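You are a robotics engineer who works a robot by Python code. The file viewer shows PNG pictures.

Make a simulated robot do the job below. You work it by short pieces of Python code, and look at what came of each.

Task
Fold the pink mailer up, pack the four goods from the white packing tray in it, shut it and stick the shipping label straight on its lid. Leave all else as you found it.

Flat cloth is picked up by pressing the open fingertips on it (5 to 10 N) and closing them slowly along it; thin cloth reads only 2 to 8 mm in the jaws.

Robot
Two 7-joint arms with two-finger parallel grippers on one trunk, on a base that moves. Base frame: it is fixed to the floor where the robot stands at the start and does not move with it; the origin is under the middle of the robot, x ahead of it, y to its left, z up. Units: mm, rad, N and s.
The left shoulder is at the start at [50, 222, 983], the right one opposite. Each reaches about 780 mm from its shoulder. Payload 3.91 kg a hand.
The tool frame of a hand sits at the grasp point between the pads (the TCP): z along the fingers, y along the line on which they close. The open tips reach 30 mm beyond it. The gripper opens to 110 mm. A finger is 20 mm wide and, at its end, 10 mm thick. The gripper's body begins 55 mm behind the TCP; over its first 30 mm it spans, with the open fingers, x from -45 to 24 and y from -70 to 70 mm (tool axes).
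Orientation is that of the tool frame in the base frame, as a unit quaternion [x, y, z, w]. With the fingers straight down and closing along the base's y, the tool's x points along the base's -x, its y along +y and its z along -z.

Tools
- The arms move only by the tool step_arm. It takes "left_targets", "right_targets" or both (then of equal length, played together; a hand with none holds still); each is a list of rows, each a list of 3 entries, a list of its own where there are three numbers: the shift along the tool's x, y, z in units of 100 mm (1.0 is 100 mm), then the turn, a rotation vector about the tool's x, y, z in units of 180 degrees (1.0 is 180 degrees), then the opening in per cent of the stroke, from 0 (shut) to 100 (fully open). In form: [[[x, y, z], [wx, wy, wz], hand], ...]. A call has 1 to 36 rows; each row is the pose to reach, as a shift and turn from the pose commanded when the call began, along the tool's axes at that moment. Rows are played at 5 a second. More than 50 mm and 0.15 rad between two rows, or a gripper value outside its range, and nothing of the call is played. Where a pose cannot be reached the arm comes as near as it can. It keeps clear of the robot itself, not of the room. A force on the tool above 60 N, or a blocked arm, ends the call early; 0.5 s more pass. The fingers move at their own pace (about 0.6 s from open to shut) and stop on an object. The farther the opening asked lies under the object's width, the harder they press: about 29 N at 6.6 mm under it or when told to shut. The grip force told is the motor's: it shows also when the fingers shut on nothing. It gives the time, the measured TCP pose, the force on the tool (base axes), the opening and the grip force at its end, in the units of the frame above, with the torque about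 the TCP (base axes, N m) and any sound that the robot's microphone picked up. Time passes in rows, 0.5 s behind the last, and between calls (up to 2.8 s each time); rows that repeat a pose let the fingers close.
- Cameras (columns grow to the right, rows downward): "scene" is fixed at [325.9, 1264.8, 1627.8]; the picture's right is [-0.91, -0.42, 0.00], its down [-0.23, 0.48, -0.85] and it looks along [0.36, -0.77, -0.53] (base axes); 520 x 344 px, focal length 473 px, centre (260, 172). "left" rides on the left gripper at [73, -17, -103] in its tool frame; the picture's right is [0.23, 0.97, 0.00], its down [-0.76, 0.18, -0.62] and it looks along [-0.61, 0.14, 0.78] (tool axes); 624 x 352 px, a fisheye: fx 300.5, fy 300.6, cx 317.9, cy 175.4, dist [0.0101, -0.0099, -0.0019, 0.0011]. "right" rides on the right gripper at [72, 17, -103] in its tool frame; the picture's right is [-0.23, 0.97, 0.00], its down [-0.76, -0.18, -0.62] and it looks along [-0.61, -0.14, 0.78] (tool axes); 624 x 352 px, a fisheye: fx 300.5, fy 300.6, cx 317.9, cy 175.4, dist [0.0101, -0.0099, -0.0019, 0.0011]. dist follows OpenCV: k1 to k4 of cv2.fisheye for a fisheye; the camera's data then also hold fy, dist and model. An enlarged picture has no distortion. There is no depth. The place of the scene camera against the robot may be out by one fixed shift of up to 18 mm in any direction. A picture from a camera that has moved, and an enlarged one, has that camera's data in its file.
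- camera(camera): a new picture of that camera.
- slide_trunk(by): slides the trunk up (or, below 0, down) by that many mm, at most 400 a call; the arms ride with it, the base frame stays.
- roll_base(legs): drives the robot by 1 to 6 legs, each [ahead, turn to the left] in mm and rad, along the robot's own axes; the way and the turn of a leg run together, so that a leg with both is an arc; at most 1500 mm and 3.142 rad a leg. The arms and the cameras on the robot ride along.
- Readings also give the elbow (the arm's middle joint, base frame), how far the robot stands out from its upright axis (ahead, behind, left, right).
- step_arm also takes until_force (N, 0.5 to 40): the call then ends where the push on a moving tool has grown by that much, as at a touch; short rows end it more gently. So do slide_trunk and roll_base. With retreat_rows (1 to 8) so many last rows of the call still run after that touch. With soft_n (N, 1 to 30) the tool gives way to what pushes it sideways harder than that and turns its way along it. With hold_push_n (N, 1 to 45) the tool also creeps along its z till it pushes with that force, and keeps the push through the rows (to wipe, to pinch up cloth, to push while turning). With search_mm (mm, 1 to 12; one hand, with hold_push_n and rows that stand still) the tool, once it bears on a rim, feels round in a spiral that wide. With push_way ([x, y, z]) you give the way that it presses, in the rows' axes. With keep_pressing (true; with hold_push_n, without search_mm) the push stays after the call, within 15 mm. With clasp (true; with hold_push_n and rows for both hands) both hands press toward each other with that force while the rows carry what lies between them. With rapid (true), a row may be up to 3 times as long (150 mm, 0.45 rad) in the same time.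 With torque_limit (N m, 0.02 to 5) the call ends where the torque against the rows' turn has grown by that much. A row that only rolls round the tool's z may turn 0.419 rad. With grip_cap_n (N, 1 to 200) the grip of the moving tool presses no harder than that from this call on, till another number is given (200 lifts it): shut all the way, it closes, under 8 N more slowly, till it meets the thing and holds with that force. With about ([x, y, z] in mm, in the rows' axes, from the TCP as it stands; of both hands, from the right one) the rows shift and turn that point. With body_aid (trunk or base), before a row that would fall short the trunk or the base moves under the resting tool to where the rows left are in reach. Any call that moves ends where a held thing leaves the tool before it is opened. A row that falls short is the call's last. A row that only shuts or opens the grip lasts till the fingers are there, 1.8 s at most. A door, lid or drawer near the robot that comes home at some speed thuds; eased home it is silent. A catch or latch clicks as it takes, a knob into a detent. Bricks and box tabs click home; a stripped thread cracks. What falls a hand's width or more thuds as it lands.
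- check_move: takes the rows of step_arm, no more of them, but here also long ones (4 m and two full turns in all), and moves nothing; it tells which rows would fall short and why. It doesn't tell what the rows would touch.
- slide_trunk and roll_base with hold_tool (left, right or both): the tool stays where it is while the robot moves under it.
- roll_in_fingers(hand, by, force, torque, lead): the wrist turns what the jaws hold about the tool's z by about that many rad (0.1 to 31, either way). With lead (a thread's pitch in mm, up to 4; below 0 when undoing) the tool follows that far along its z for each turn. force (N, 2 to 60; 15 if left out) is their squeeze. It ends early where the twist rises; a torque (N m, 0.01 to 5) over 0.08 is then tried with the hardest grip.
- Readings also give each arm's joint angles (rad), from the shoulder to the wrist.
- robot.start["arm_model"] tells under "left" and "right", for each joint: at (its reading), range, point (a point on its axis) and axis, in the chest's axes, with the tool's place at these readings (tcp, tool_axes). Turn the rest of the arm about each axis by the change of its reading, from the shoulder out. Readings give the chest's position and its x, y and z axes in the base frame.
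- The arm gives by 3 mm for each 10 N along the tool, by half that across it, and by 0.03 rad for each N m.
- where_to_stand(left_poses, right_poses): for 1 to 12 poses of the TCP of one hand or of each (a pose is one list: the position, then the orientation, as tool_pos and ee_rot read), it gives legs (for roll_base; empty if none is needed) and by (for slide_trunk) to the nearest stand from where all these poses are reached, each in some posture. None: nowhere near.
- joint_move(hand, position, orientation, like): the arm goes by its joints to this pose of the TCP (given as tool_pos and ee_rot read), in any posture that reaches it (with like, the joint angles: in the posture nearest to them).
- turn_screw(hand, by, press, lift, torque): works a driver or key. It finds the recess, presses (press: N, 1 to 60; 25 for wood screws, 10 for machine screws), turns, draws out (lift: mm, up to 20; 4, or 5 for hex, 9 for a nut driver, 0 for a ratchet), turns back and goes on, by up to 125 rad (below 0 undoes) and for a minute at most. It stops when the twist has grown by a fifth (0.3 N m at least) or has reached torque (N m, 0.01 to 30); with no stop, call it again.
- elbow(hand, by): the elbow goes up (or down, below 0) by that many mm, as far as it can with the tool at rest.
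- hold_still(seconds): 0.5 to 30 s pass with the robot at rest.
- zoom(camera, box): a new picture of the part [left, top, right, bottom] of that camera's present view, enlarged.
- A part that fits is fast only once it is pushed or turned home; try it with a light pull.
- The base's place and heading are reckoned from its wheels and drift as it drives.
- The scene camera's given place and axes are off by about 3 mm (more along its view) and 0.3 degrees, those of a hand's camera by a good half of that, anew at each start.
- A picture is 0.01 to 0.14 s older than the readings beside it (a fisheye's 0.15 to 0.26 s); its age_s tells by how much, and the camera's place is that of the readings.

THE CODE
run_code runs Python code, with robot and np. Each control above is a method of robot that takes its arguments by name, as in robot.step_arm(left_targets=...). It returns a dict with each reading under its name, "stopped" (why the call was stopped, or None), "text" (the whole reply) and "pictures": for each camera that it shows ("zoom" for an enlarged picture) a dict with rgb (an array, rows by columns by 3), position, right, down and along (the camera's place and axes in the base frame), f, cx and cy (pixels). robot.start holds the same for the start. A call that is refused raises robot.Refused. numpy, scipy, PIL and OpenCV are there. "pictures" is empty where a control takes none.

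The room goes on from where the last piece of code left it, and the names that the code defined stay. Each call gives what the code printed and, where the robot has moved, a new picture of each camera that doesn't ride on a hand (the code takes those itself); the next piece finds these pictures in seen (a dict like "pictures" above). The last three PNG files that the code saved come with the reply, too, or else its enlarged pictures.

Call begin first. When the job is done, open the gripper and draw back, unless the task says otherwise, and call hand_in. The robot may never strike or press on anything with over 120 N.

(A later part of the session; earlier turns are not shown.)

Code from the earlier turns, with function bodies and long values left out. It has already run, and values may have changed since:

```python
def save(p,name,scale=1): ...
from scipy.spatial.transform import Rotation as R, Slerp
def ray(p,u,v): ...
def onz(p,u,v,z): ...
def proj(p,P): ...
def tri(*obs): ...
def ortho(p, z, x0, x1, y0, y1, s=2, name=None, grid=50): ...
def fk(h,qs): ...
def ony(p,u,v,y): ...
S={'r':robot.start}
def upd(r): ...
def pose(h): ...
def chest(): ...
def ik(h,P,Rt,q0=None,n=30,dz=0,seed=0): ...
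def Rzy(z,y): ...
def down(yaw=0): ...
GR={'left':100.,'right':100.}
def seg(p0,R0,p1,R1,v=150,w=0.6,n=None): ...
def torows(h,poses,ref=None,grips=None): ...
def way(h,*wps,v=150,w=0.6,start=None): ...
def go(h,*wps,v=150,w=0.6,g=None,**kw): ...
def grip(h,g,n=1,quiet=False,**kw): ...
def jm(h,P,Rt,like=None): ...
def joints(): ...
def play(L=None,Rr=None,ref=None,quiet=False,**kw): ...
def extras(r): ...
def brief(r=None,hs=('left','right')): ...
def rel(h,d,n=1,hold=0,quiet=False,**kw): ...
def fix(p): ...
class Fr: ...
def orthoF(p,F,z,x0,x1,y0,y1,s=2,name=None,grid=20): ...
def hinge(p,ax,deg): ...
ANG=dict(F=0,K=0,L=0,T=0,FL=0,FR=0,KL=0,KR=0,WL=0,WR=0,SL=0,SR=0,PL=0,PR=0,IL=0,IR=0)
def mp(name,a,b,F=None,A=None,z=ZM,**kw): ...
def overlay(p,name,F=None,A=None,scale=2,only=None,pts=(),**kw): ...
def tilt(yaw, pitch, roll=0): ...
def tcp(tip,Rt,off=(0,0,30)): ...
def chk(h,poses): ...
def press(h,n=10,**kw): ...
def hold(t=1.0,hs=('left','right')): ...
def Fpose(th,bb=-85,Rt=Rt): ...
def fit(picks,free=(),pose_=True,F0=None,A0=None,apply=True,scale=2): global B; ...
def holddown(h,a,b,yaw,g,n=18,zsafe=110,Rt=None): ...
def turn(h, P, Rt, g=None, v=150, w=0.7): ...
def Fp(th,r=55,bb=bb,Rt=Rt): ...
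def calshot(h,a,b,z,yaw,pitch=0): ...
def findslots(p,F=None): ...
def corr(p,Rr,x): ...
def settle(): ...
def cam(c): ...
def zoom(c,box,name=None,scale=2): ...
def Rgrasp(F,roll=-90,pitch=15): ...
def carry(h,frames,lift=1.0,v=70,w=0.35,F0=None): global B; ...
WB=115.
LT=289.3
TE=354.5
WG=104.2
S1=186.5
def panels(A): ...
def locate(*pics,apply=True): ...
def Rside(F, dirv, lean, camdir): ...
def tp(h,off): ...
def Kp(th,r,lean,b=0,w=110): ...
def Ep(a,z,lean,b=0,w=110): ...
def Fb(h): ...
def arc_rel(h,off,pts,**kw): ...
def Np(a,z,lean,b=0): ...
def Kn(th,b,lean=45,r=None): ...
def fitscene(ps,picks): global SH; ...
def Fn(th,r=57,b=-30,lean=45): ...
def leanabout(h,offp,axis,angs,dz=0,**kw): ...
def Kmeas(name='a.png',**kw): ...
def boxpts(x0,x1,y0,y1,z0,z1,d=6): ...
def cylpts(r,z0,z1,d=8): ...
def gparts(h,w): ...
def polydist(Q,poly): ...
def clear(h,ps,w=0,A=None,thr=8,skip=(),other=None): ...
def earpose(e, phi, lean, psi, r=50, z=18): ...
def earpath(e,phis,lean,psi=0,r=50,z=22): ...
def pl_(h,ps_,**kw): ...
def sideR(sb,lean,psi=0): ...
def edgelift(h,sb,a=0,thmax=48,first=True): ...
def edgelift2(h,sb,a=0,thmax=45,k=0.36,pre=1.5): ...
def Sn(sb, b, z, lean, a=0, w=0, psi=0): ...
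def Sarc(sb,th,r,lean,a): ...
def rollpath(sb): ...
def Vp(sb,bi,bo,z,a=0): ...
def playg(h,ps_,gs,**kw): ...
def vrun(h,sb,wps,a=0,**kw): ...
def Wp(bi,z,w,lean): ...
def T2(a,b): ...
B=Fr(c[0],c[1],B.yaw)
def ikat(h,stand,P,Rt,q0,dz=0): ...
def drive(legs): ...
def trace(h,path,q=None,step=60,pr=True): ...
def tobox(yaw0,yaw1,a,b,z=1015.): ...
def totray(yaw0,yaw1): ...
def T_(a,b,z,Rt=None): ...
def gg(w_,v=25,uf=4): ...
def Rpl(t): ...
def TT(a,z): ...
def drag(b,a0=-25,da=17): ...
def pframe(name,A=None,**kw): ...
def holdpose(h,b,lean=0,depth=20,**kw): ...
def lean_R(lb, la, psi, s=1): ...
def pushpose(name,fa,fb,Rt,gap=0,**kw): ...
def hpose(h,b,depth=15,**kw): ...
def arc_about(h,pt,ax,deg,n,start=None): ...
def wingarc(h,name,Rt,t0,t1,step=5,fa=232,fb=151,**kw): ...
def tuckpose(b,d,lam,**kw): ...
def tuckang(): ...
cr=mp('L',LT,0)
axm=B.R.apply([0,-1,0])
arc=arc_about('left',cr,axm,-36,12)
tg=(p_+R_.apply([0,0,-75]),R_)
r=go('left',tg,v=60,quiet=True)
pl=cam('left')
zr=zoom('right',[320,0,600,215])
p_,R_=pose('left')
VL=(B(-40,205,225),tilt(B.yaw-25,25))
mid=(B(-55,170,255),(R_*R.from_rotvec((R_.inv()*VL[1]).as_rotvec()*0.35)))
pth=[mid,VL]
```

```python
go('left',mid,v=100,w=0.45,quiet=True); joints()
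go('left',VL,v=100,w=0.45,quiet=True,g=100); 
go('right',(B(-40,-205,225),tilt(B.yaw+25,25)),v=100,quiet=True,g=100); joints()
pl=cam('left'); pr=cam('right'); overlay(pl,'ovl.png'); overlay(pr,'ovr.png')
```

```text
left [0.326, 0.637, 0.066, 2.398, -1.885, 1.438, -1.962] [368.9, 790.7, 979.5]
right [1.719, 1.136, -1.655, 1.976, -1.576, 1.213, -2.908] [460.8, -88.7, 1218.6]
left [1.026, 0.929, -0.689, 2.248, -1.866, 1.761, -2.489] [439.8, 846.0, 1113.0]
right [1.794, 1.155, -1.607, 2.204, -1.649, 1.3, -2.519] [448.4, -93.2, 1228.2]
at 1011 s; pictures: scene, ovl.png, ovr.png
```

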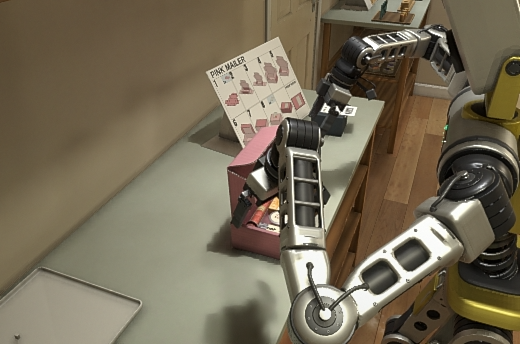

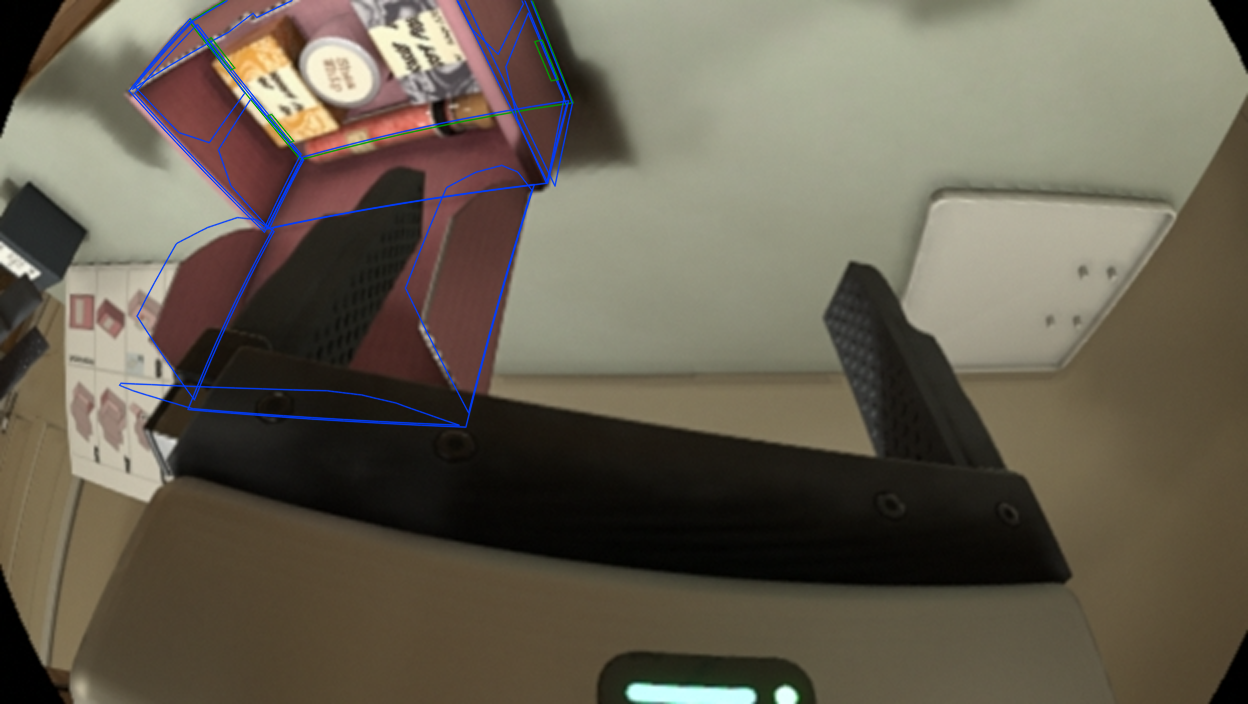

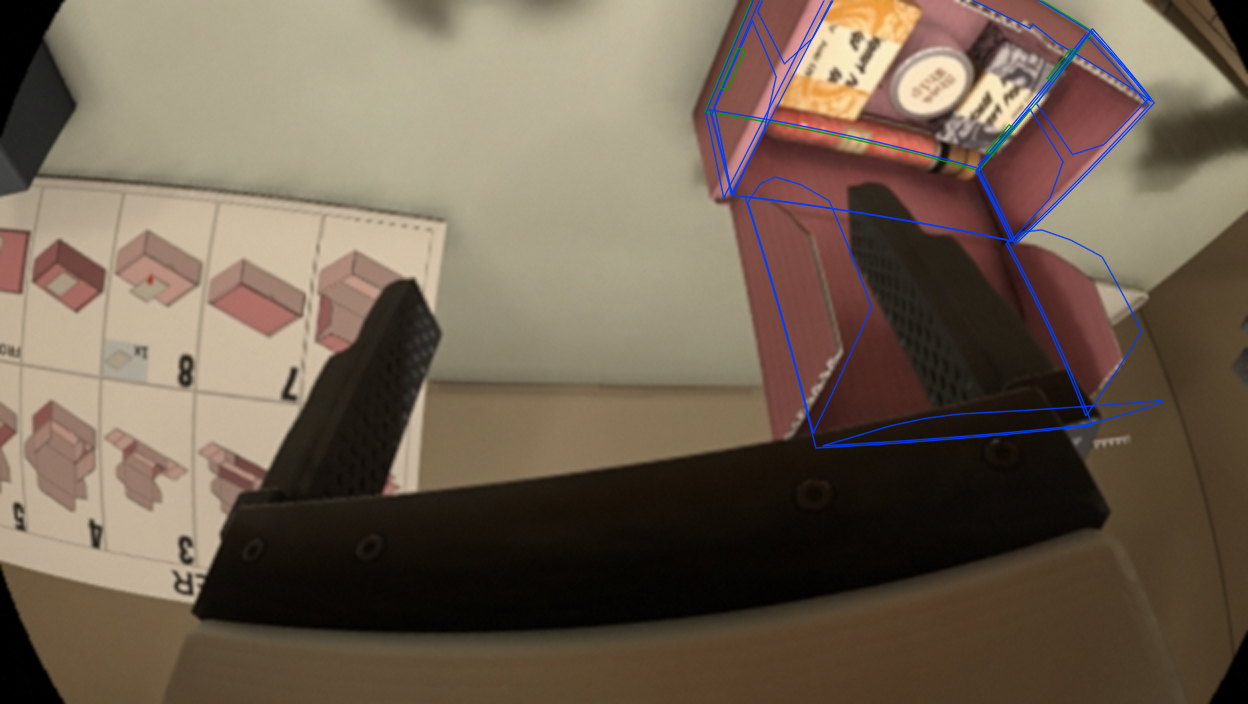

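```python
zl=zoom('left',[55,0,300,215]); zr=zoom('right',[335,0,590,235])
overlay(zl,'ovl.png',L=-2,K=86); overlay(zr,'ovr.png',L=-2,K=86)
```

```text
at 1011 s; pictures: ovl.png, ovr.png
```

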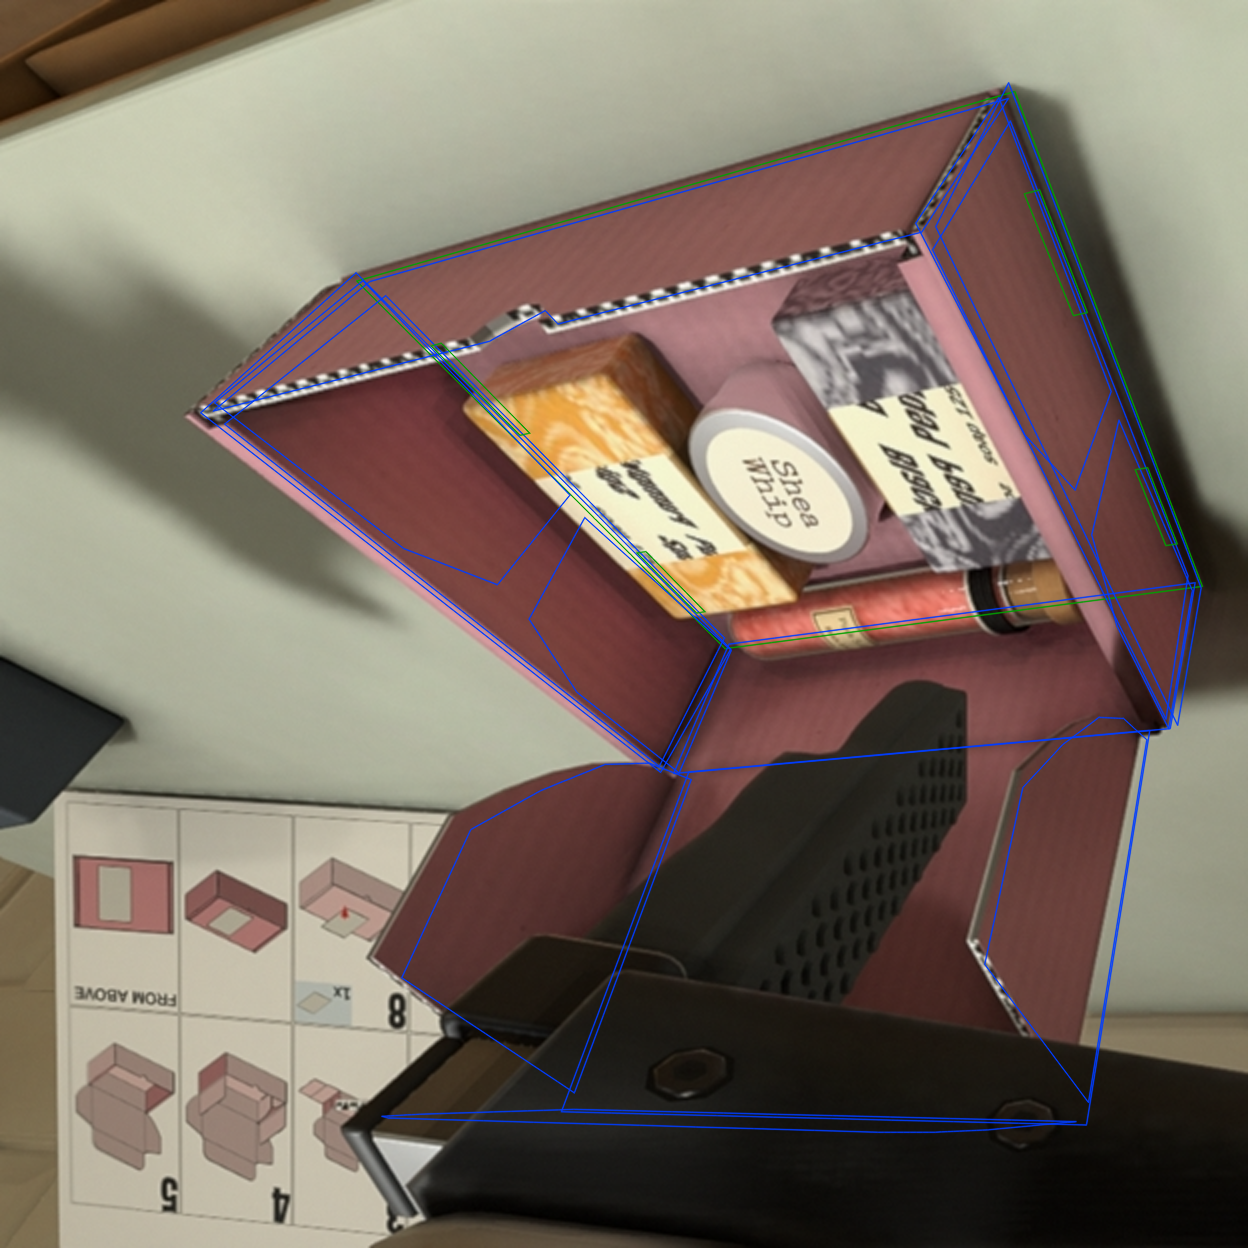

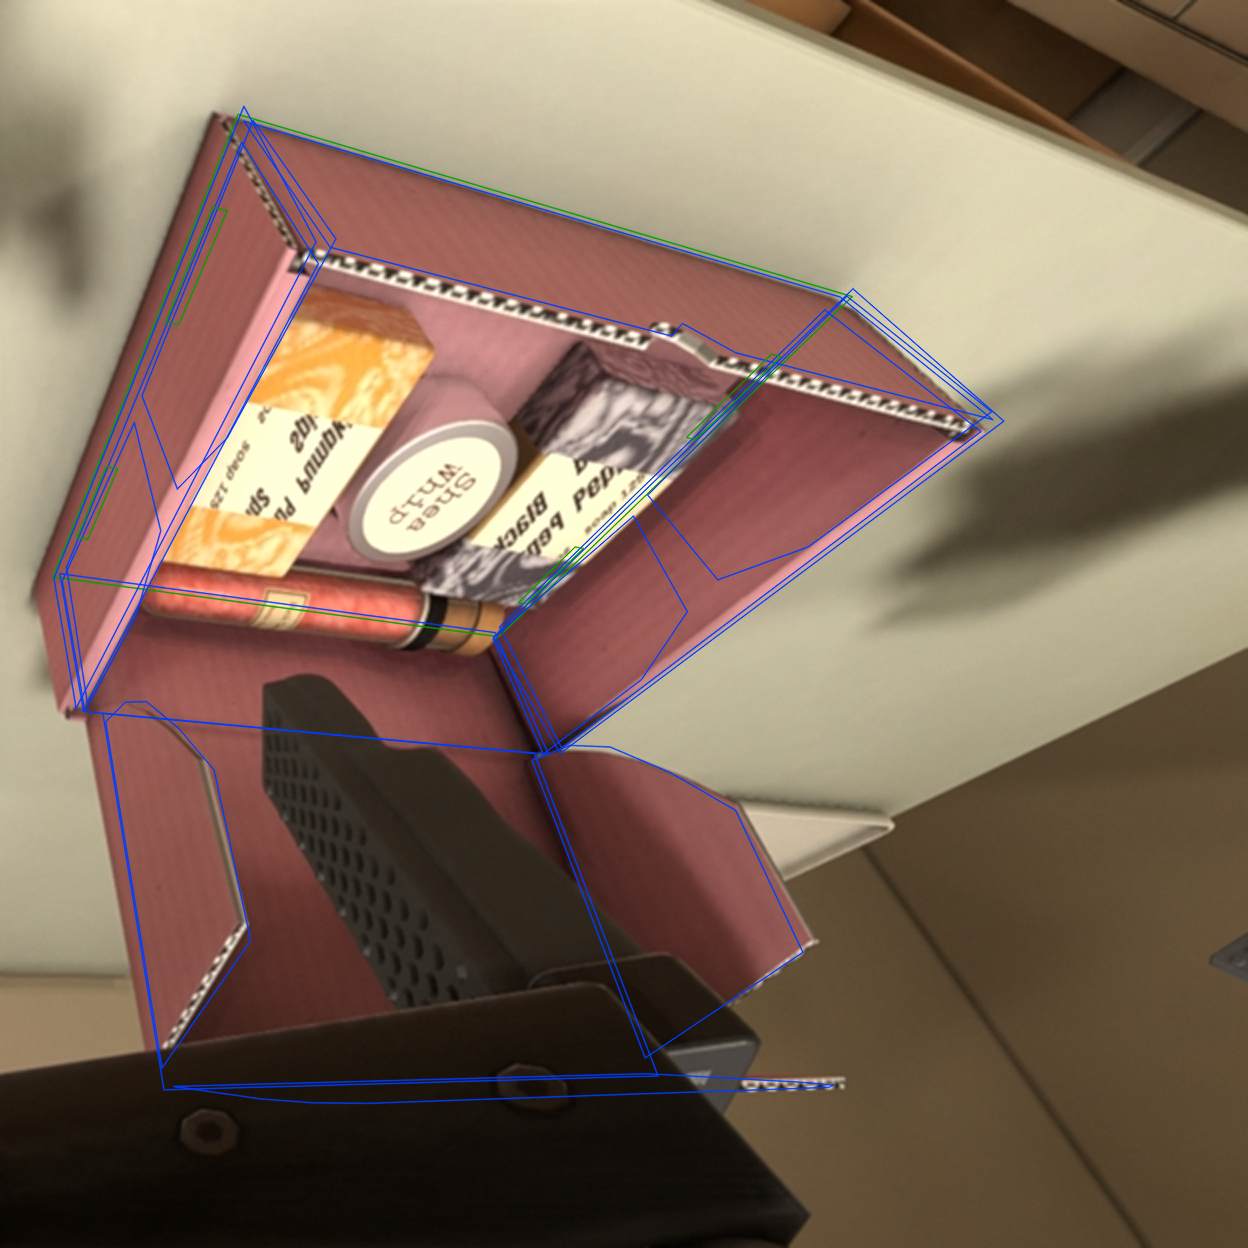

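```python
ANG['K']=86.5
fit([(zl,(190,414),'SR',-75.3,-S1),(zl,(924,240),'SL',-75.3,S1),(zl,(998,91),'SL',-75.3,WB),(zl,(477,347),'F',-145,-11),(zl,(545,328),'F',-145,11),
     (zl,(972,942),'WL',261,166.3),(zl,(1015,773),'WL',208,166.3),(zl,(371,958),'WR',261,-166.3),(zl,(452,813),'WR',208,-166.3),
     (zr,(296,250),'SR',-75.3,-S1),(zr,(219,114),'SR',-75.3,-WB),(zr,(63,713),'SR',75.3,-S1),(zr,(984,432),'SL',-75.3,S1),(zr,(648,343),'F',-145,-11),(zr,(714,361),'F',-145,11),
     (zr,(243,924),'WR',261,-166.3),(zr,(204,762),'WR',208,-166.3),(zr,(815,941),'WL',261,166.3),(zr,(845,1083),'T',TE-0.5,85)],free=('F','K','L','WL','WR','T'))
print(S['r']['robot x, y, heading'],B.inv(np.r_[S['r']['robot x, y, heading'][:2],860]))
```

```text
Fr(694.8,396.4,3.56) {'F': np.float64(88.8), 'K': np.float64(87.5), 'L': np.float64(-0.9), 'WL': np.float64(90.3), 'WR': np.float64(89.1), 'T': np.float64(73.4)} res [1.9 0.8 1.1 1.  1.3 1.  0.2 1.6 1.7 1.7 1.1 1.5 1.5 1.2 1.2 0.5 2.2 0.9 1. ]
[241.9, 384.0, 0.047] [-452.8   15.8   -0.5]
at 1011 s; pictures: none, as the robot has not moved
```

```python
def Ad(al,th,K=88.): return dict(ANG,K=K,L=180-al-K,T=th)
def strad_R(pitch): return R.from_rotvec(-np.radians(pitch)*B.R.apply([0,1,0]))*down(B.yaw+90)   # tool +y = front
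ZT=29.
def backpose(al,s1,w,pitch=0,b=15,gap=0,K=88.):
    A=Ad(al,73,K); Rt=strad_R(pitch); n=-pframe('L',A)[:,2]
    return (mp('L',LT-s1,b,A=A,z=0)+gap*n-Rt.apply([0,-w/2,ZT]),Rt)
def strad(al,th,w=55,s2=35,b=15,K=88.):
    A=Ad(al,th,K); P2=mp('T',LT+s2,b,A=A,z=0)
    from scipy.optimize import brentq
    s1=brentq(lambda s:np.linalg.norm(mp('L',LT-s,b,A=A,z=0)-P2)-w,12,120); P1=mp('L',LT-s1,b,A=A,z=0)
    d=B.R.inv().apply(P1-P2); pitch=np.degrees(np.arctan2(d[2],d[0])); Rt=strad_R(pitch)
    return (P2-Rt.apply([0,w/2,ZT]),Rt),s1,pitch
for al,th in ((40,73),(38,90),(35,107),(28,107),(20,107)):
    w_,s1,pt=strad(al,th); print(al,th,round(s1),round(pt),B.inv(w_[0]).round(),'tip',B.inv(mp('T',TE,0,A=Ad(al,th),z=0)).round(1),clear('left',w_,55,A=Ad(al,th),thr=8,skip=('f/L','f/T')))
def armpts(h,P,Rt,q0):
    o=ik(h,P,Rt,q0=q0)[0]; c,A=chest(); pts=[A@x+c for x in fk(h,o[1])[2]]
    return o,np.vstack([np.linspace(pts[1],pts[3],15),np.linspace(pts[3],pts[5],20)])
from scipy.spatial import cKDTree
def handcloud(h,ps,w): return np.vstack([ps[0]+ps[1].apply(v) for v in gparts(h,int(w)).values()])
for lb,la,psi,b in ((0,0,180,-20),(15,-8,180,-10),(25,-14,180,-10),(25,-14,0,-10),(15,-10,0,-10)):
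    Rt=lean_R(lb,la,psi,s=-1); bp=(tcp(B(90,b,35),Rt),Rt)
    o,ap=armpts('right',*bp,np.array(S['r']['right_joint angles'])+[0,0,0,0,0,0,0.5 if psi==0 else 3.6])
    lw=strad(40,73)[0]; lw2=strad(20,107)[0]
    print((lb,la,psi),round(o[0],2),round(o[3],2),o[1].round(1),clear('right',bp,60,A=Ad(40,73),thr=10,skip=('f/K',),other=('left',lw,55)),[round(cKDTree(ap).query(handcloud('left',x,55))[0].min()-50) for x in (lw,lw2,backpose(1,50,55,pitch=0))])
```

```text
40 73 31 -1 [-37.  15. 175.] tip [-90.    0.  130.6] {}
38 90 40 3 [-35.  15. 165.] tip [-79.   -0.  110.5] {}
35 107 51 5 [-29.  15. 153.] tip [-63.7   0.   93.4] {}
28 107 51 12 [-39.  15. 140.] tip [-65.3   0.   76.2] {}
20 107 51 20 [-47.  15. 123.] tip [-64.5   0.   56.4] {}
(0, 0, 180) 0.5 0.0 [ 1.5  0.1 -1.7  1.  -1.6  1.4  0.9] {'f1/L': 2, 'f2/L': 2, 'otherhand': 10} [-31, 15, -1]
(15, -8, 180) 0.54 0.0 [ 1.4  0.1 -1.6  0.8 -1.4  1.4  0.6] {'f1/L': 7, 'f2/L': 6} [6, 39, 19]
(25, -14, 180) 0.53 0.0 [ 1.4  0.1 -1.6  0.7 -1.2  1.4  0.5] {'f2/L': 9} [31, 54, 35]
(25, -14, 0) 0.33 0.0 [ 1.3  0.1 -1.5  0.7 -1.3  1.4 -2.7] {'f1/L': 9} [32, 52, 34]
(15, -10, 0) 0.46 0.0 [ 1.4  0.1 -1.6  0.8 -1.4  1.4 -2.5] {'f1/L': 7, 'f2/L': 8, 'otherhand': 16} [5, 37, 17]
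at 1011 s; pictures: none, as the robot has not moved
```

```python
def bpA(al,gap=0,s1=33): return backpose(al,s1,110,pitch=0,gap=gap,K=87.5)
st=bpA(93.4,gap=9); ab=(st[0]+[0,0,75],st[1])
pth=[(B(-10,150,290),down(B.yaw+35)),ab,st]
for w_ in way('left',*pth): 
    c=clear('left',w_,110,thr=7,other=('right',pose('right'),110))
    if c: print(B.inv(w_[0]).round(),c)
for al in (90,80,70,60,50,40): print(al,clear('left',bpA(al),110,A=Ad(al,73,87.5),thr=8,skip=('f/L',),other=('right',pose('right'),110)),end='; ')
chk('left',pth+[bpA(a) for a in (90,80,70,60,50,40)])
go('left',*pth[:2],v=120,quiet=True); go('left',st,v=60,quiet=True); print(Fb('left')); joints()
r=play(L=[bpA(93.4,gap=4)]+[bpA(a) for a in np.arange(92,59,-2)],until_force=6,quiet=True); print(Fb('left'),r['stopped'])
ANG.update(Ad(60,73,87.5))
zr=zoom('right',[335,0,590,235]); overlay(zr,'ovr.png'); pl=cam('left'); overlay(pl,'ovl.png')
```

```text
90 {'f2/T': 0}; 80 {'f2/T': 6}; 70 {}; 60 {}; 50 {}; 40 {}; every row is in reach
[ 0.6 -0.6  0.5]
left [1.77, 0.175, -1.656, 1.285, -1.374, 1.58, -0.452] [570.8, 656.4, 1257.3]
right [1.798, 1.155, -1.621, 2.204, -1.653, 1.29, -2.52] [451.4, -93.8, 1230.0]
[ 0.4 -1.2  1.4] None
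at 1022 s; pictures: scene, ovr.png, ovl.png
```

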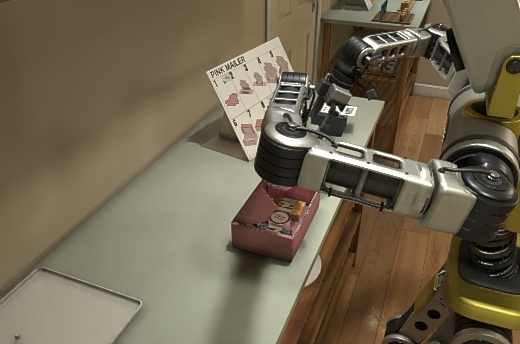

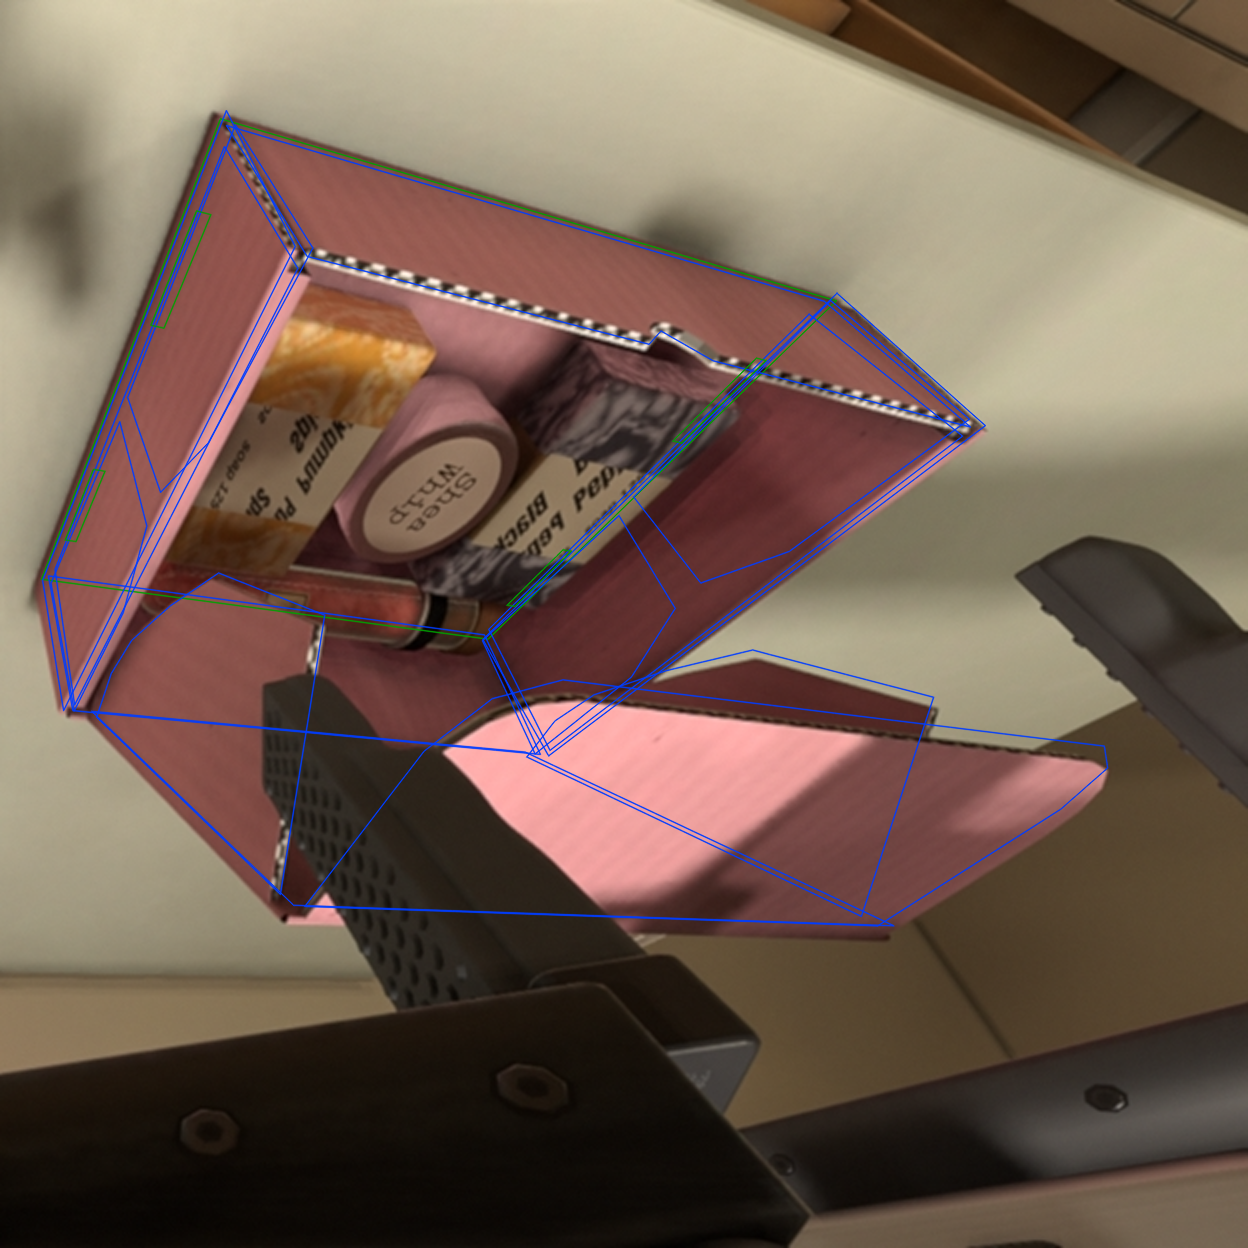

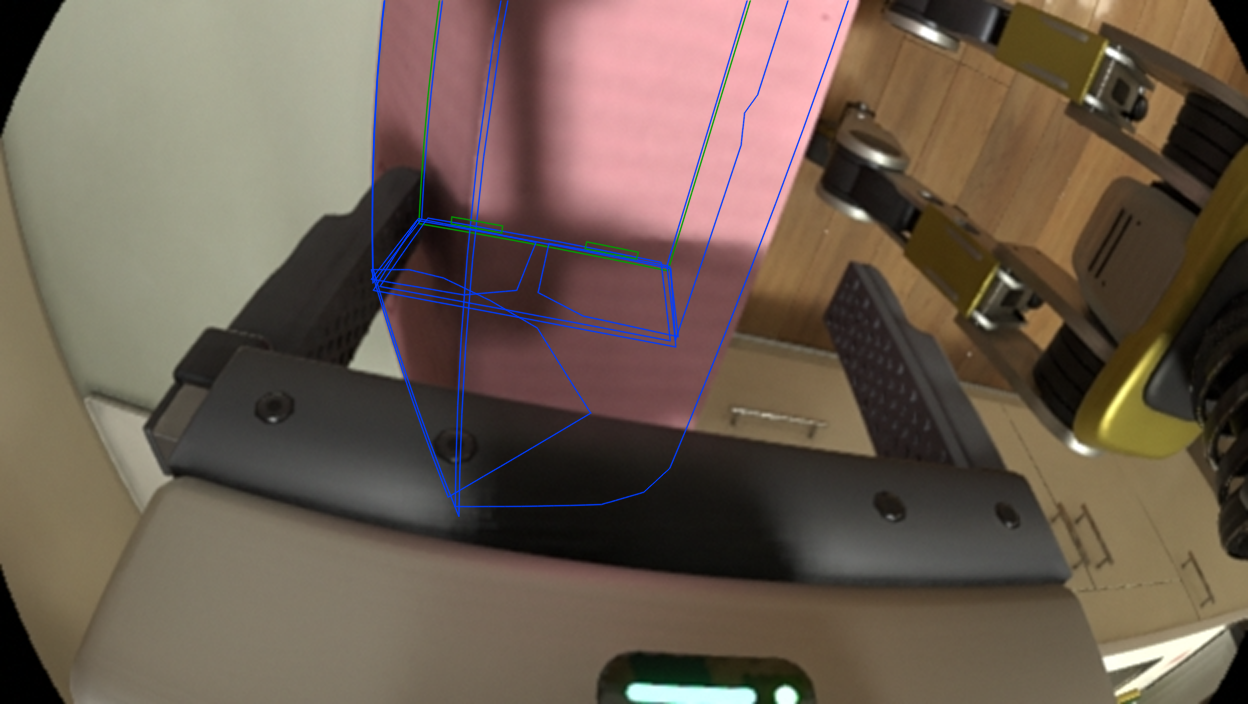

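```python
r=play(L=[bpA(a) for a in np.arange(58,39,-1.5)],until_force=5,quiet=True); print(Fb('left'),r['stopped'])
ANG.update(Ad(40,73,87.5))
zr=zoom('right',[335,0,590,235]); overlay(zr,'ovr.png')
ps=zoom('scene',[215,160,335,275],'s.png')
```

```text
[-0.4 -0.5  2. ] None
at 1025 s; pictures: scene, ovr.png, s.png
```

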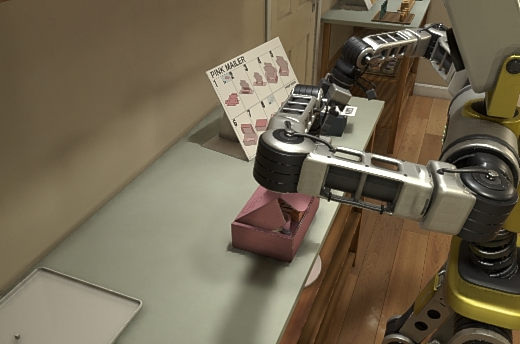

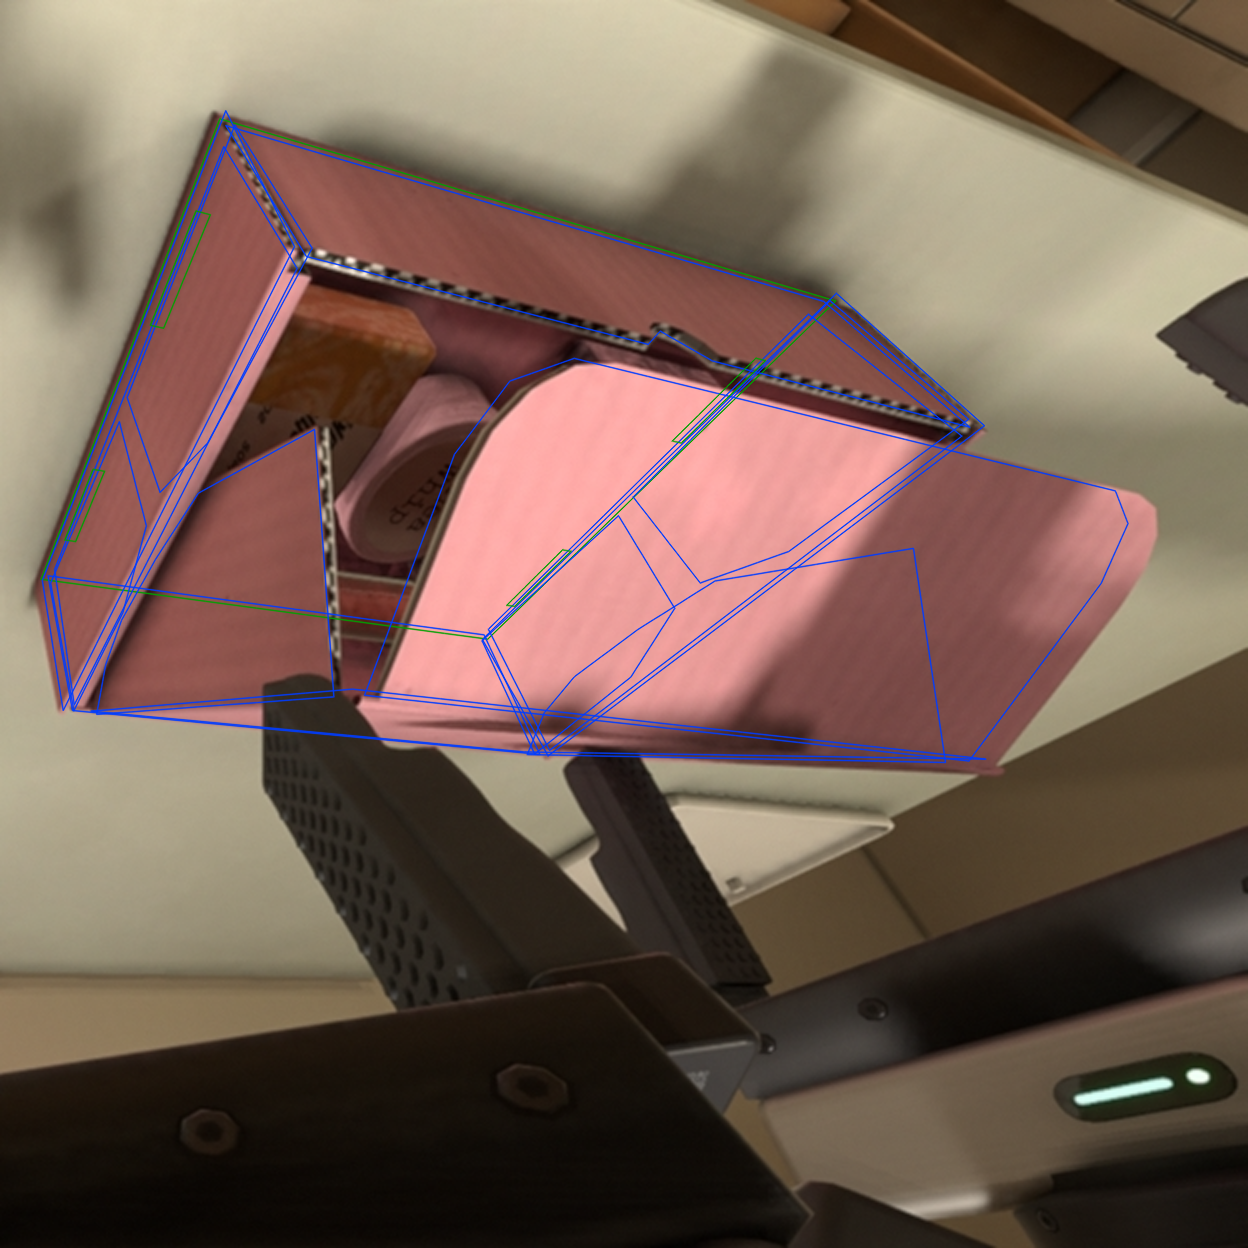

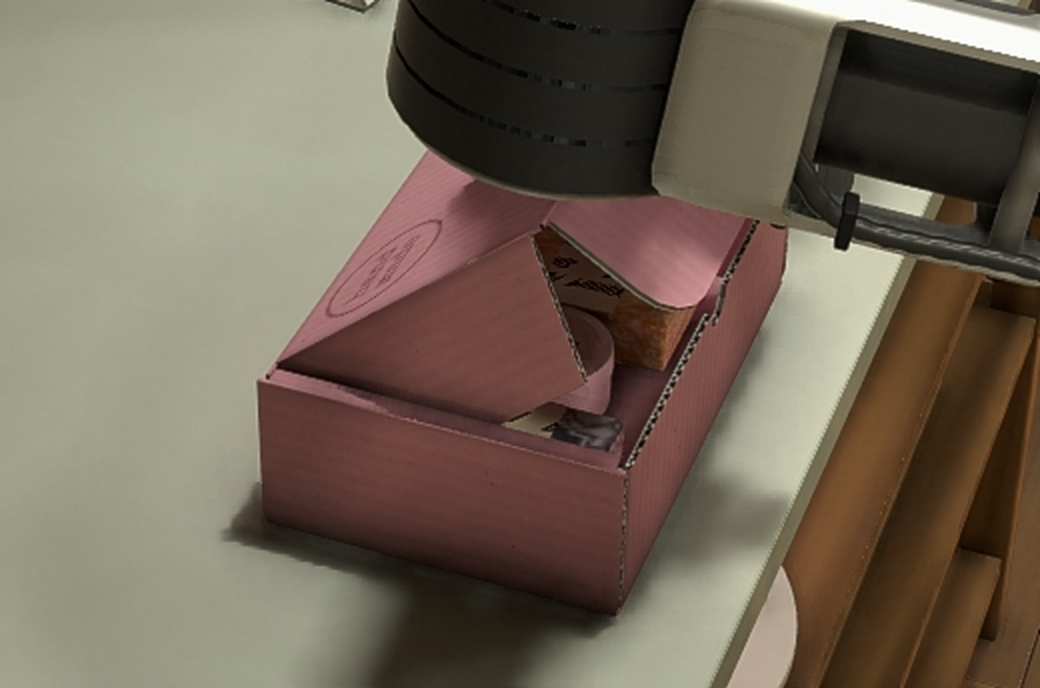

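```python
fit([(zr,(358,699),'L',LT,-WG),(zr,(1002,770),'L',LT,WG),(zr,(1130,491),'T',TE,82),(zr,(600,361),'T',TE,-82),(zr,(326,428),'WR',261,-166.3)],free=('K','L','T','WR'),pose_=False,apply=False)
Rk=lean_R(25,-14,0,s=-1)
def KP(a,b,z): return (tcp(B(a,b,z),Rk),Rk)
pth=[(B(60,-235,190),Rk),KP(125,-150,90),KP(110,-20,50),KP(100,-5,36)]
for w_ in way('right',*pth): 
    c=clear('right',w_,60,thr=10,other=('left',pose('left'),110))
    if c: print(B.inv(w_[0]).round(),c)
    hc=handcloud('right',w_,60); m=hc[(hc[:,0]>880)&(hc[:,1]<170)]
    if len(m): print('card',m.mean(0))
o,ap=armpts('right',*KP(88,-5,36),np.array(S['r']['right_joint angles'])); print(o[1].round(2),round(cKDTree(ap).query(handcloud('left',pose('left'),110))[0].min()-50))
print(clear('right',KP(88,-5,36),60,thr=10,other=('left',pose('left'),110)))
chk('right',pth+[KP(86,-5,36)])
```

```text
Fr(694.8,396.4,3.56) {'K': np.float64(90.7), 'L': np.float64(47.7), 'T': np.float64(75.2), 'WR': np.float64(90.1)} res [0.6 0.8 1.3 1.6 0.6]
card [ 882.2   95.  1227.7]
card [ 887.5  117.6 1195.1]
card [ 893.3  138.4 1160.2]
card [ 902.   141.3 1135.5]
card [ 902.2  146.9 1099.4]
card [ 902.5  153.1 1132.1]
card [ 893.1  165.  1140.6]
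[ 1.3  0.1 -1.5  0.7 -1.3  1.4 -2.6] 40
{'f1/K': 3, 'f1/L': 6, 'f2/K': 1, 'f2/L': 9}
every row is in reach
at 1025 s; pictures: scene
```

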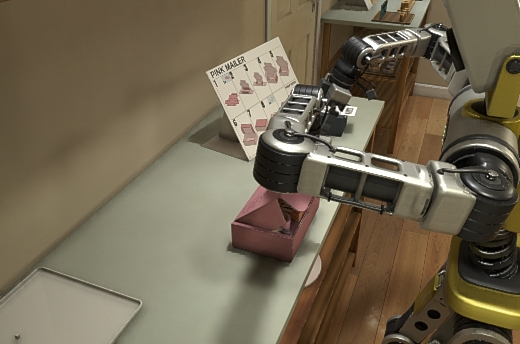

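```python
pth=[(B(30,-205,190),Rk),KP(100,-95,125),KP(104,-20,60),KP(98,-5,36)]
for w_ in way('right',*pth): 
    c=clear('right',w_,60,thr=9,other=('left',pose('left'),110))
    if c: print(B.inv(w_[0]).round(),c)
    hc=handcloud('right',w_,60); m=hc[(hc[:,0]>880)&(hc[:,1]<170)]
    if len(m): print('card',m.mean(0))
chk('right',pth)
go('right',*pth[:3],v=100,g=55,quiet=True); go('right',pth[3],v=40,quiet=True); print(Fb('right'),tp('right',[0,0,30]))
r=go('right',KP(88,-5,36),v=15,until_force=2.5,quiet=True); print(Fb('right'),tp('right',[0,0,30]),r['stopped']); joints()
pl=cam('left'); overlay(pl,'ovl.png',K=90.7,L=47.7,T=75.2)
```

```text
card [ 881.2  165.1 1221.6]
card [ 884.4  163.  1200.8]
card [ 884.7  166.6 1198.4]
every row is in reach
[ 0.7 -0.1  0.1] [99.5 -5.3 36. ]
[ 0.1 -0.5 -0.2] [86.6 -4.4 36.4] None
left [1.731, 0.284, -1.684, 1.758, -1.428, 1.477, -0.099] [566.7, 687.5, 1247.6]
right [1.379, 0.134, -1.621, 0.7, -1.134, 1.365, -2.684] [593.4, 159.3, 1145.9]
at 1033 s; pictures: scene, ovl.png
```

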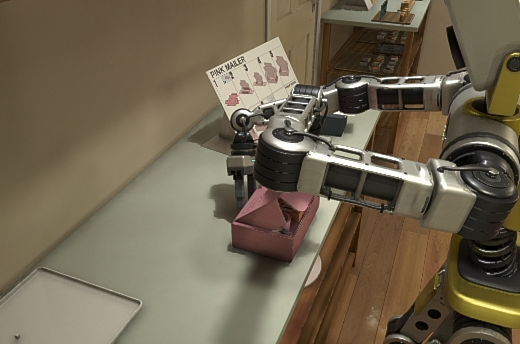

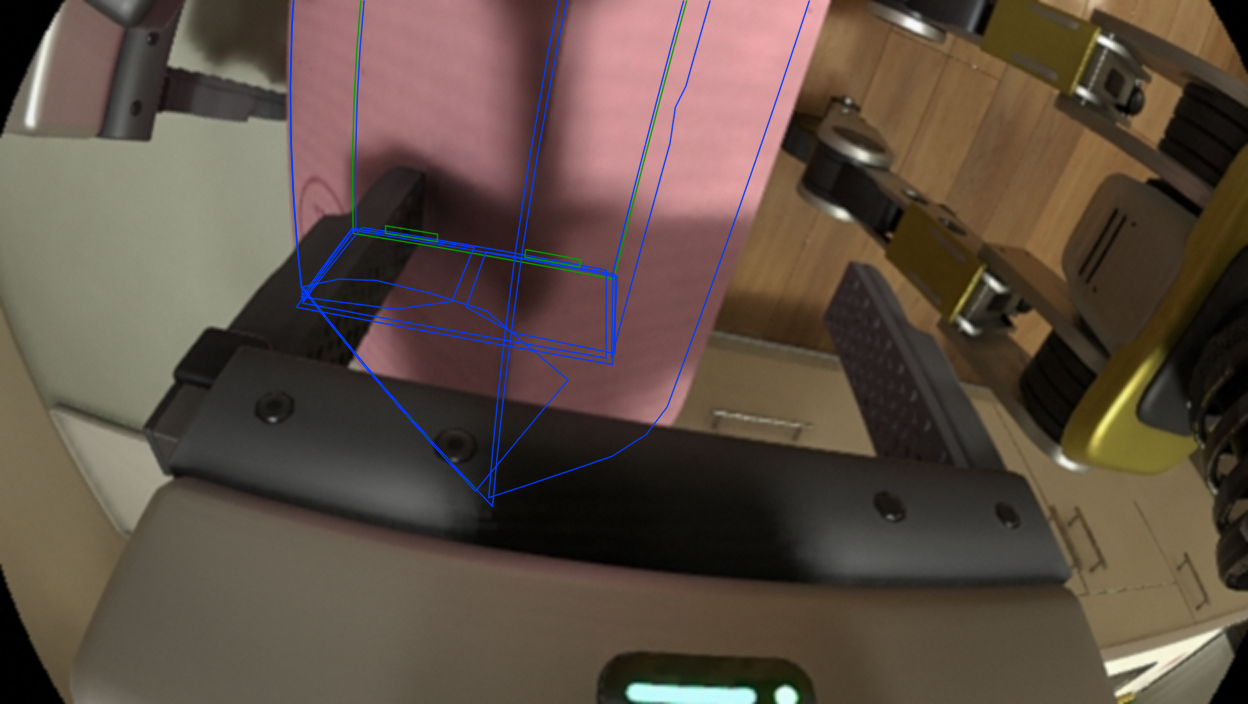

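```python
KK=89.
s0=strad(40,72,K=KK)[0]; p_,R_=pose('left')
ps_=seg(p_,R_,*s0,n=11); gs=list(np.linspace(100,50,12)[1:])
r=playg('left',ps_+[ps_[-1]],gs+[50]); GR['left']=50; print(Fb('left'),Fb('right'),S['r']['left_grip_width'])
path=[strad(al,th,K=KK)[0] for al,th in zip(np.linspace(40,35,16)[1:],np.linspace(72,109,16)[1:])]
r=play(L=path,until_force=12,quiet=True); print(Fb('left'),Fb('right'),r['stopped'],r['left_grip_width'],r['left_gripper_force'],np.round(B.inv(pose('left')[0])-B.inv(path[-1][0]),1))
ANG.update(Ad(35,109,KK))
pl=cam('left'); overlay(pl,'ovl.png')
ps=zoom('scene',[215,160,335,275],'s.png')
```

```text
[-0.5 -1.   1.2] [ 0.3 -0.   0. ] 55.3
[-3.2  0.4  2.6] [ 1.9 -0.   0.5] None 55.5 1.2 [-0.5 -0.3  1.2]
at 1039 s; pictures: scene, ovl.png, s.png
```

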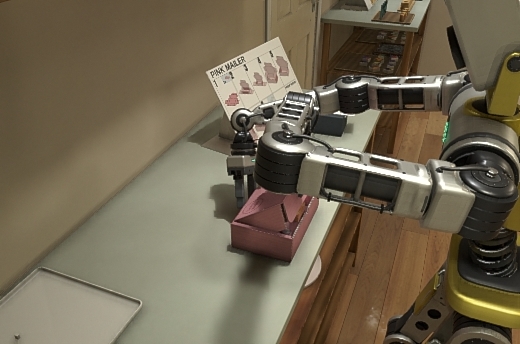

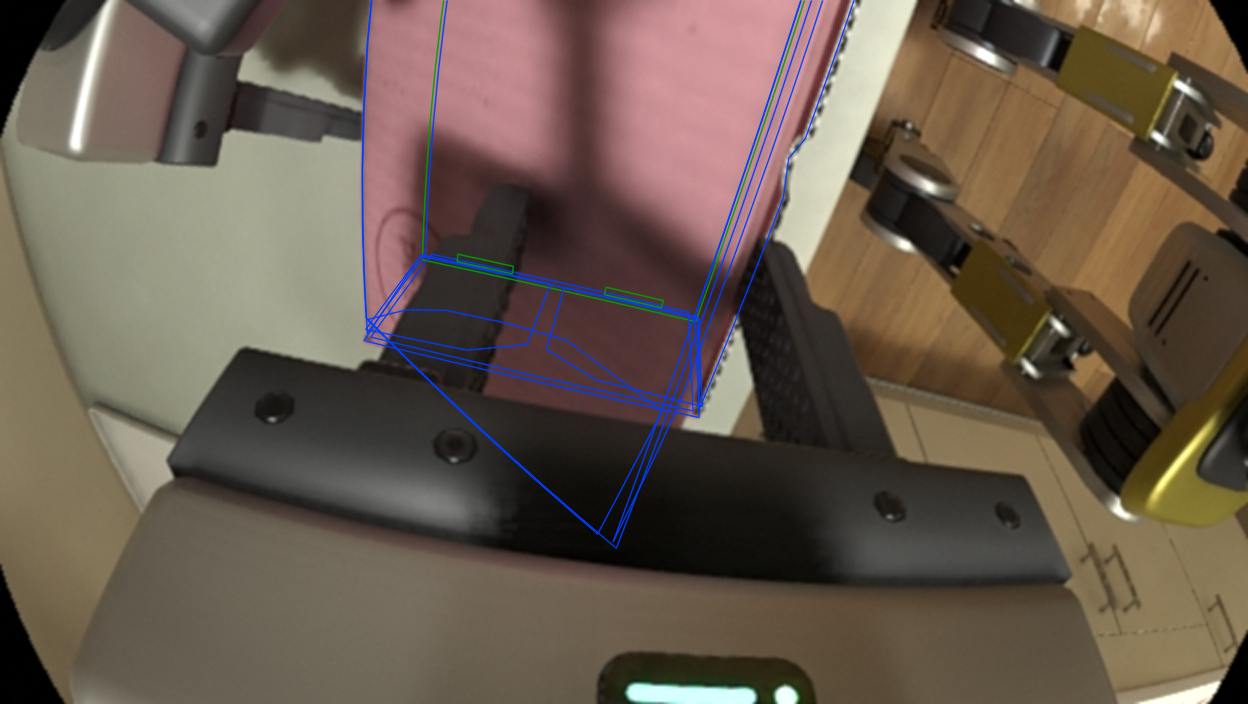

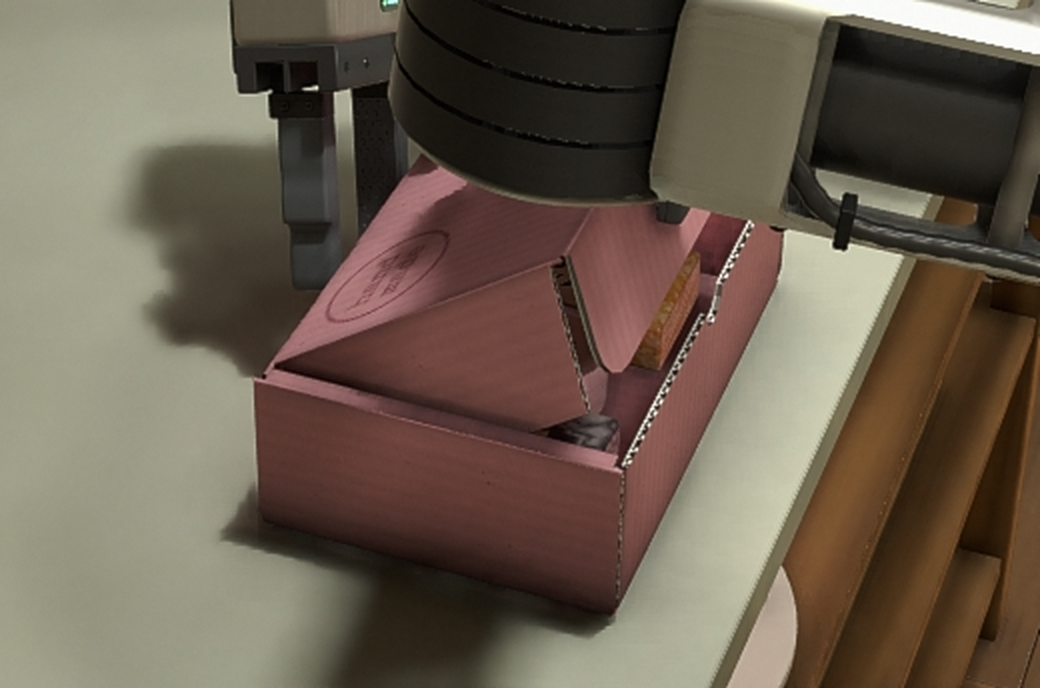

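```python
path=[strad(al,109,K=KK)[0] for al in np.linspace(35,27,9)[1:]]
r=play(L=path,until_force=5,quiet=True); print(Fb('left'),Fb('right'),r['stopped'],np.round(B.inv(pose('left')[0])-B.inv(path[-1][0]),1))
ANG.update(Ad(27,109,KK))
pl=cam('left'); save(pl,'l.png',2)
ps=zoom('scene',[255,180,330,255],'s.png')
```

```text
[-3.4  0.5  2. ] [ 2.   0.5 -0.4] None [ 0.9  0.7 -0.4]
at 1042 s; pictures: scene, l.png, s.png
```

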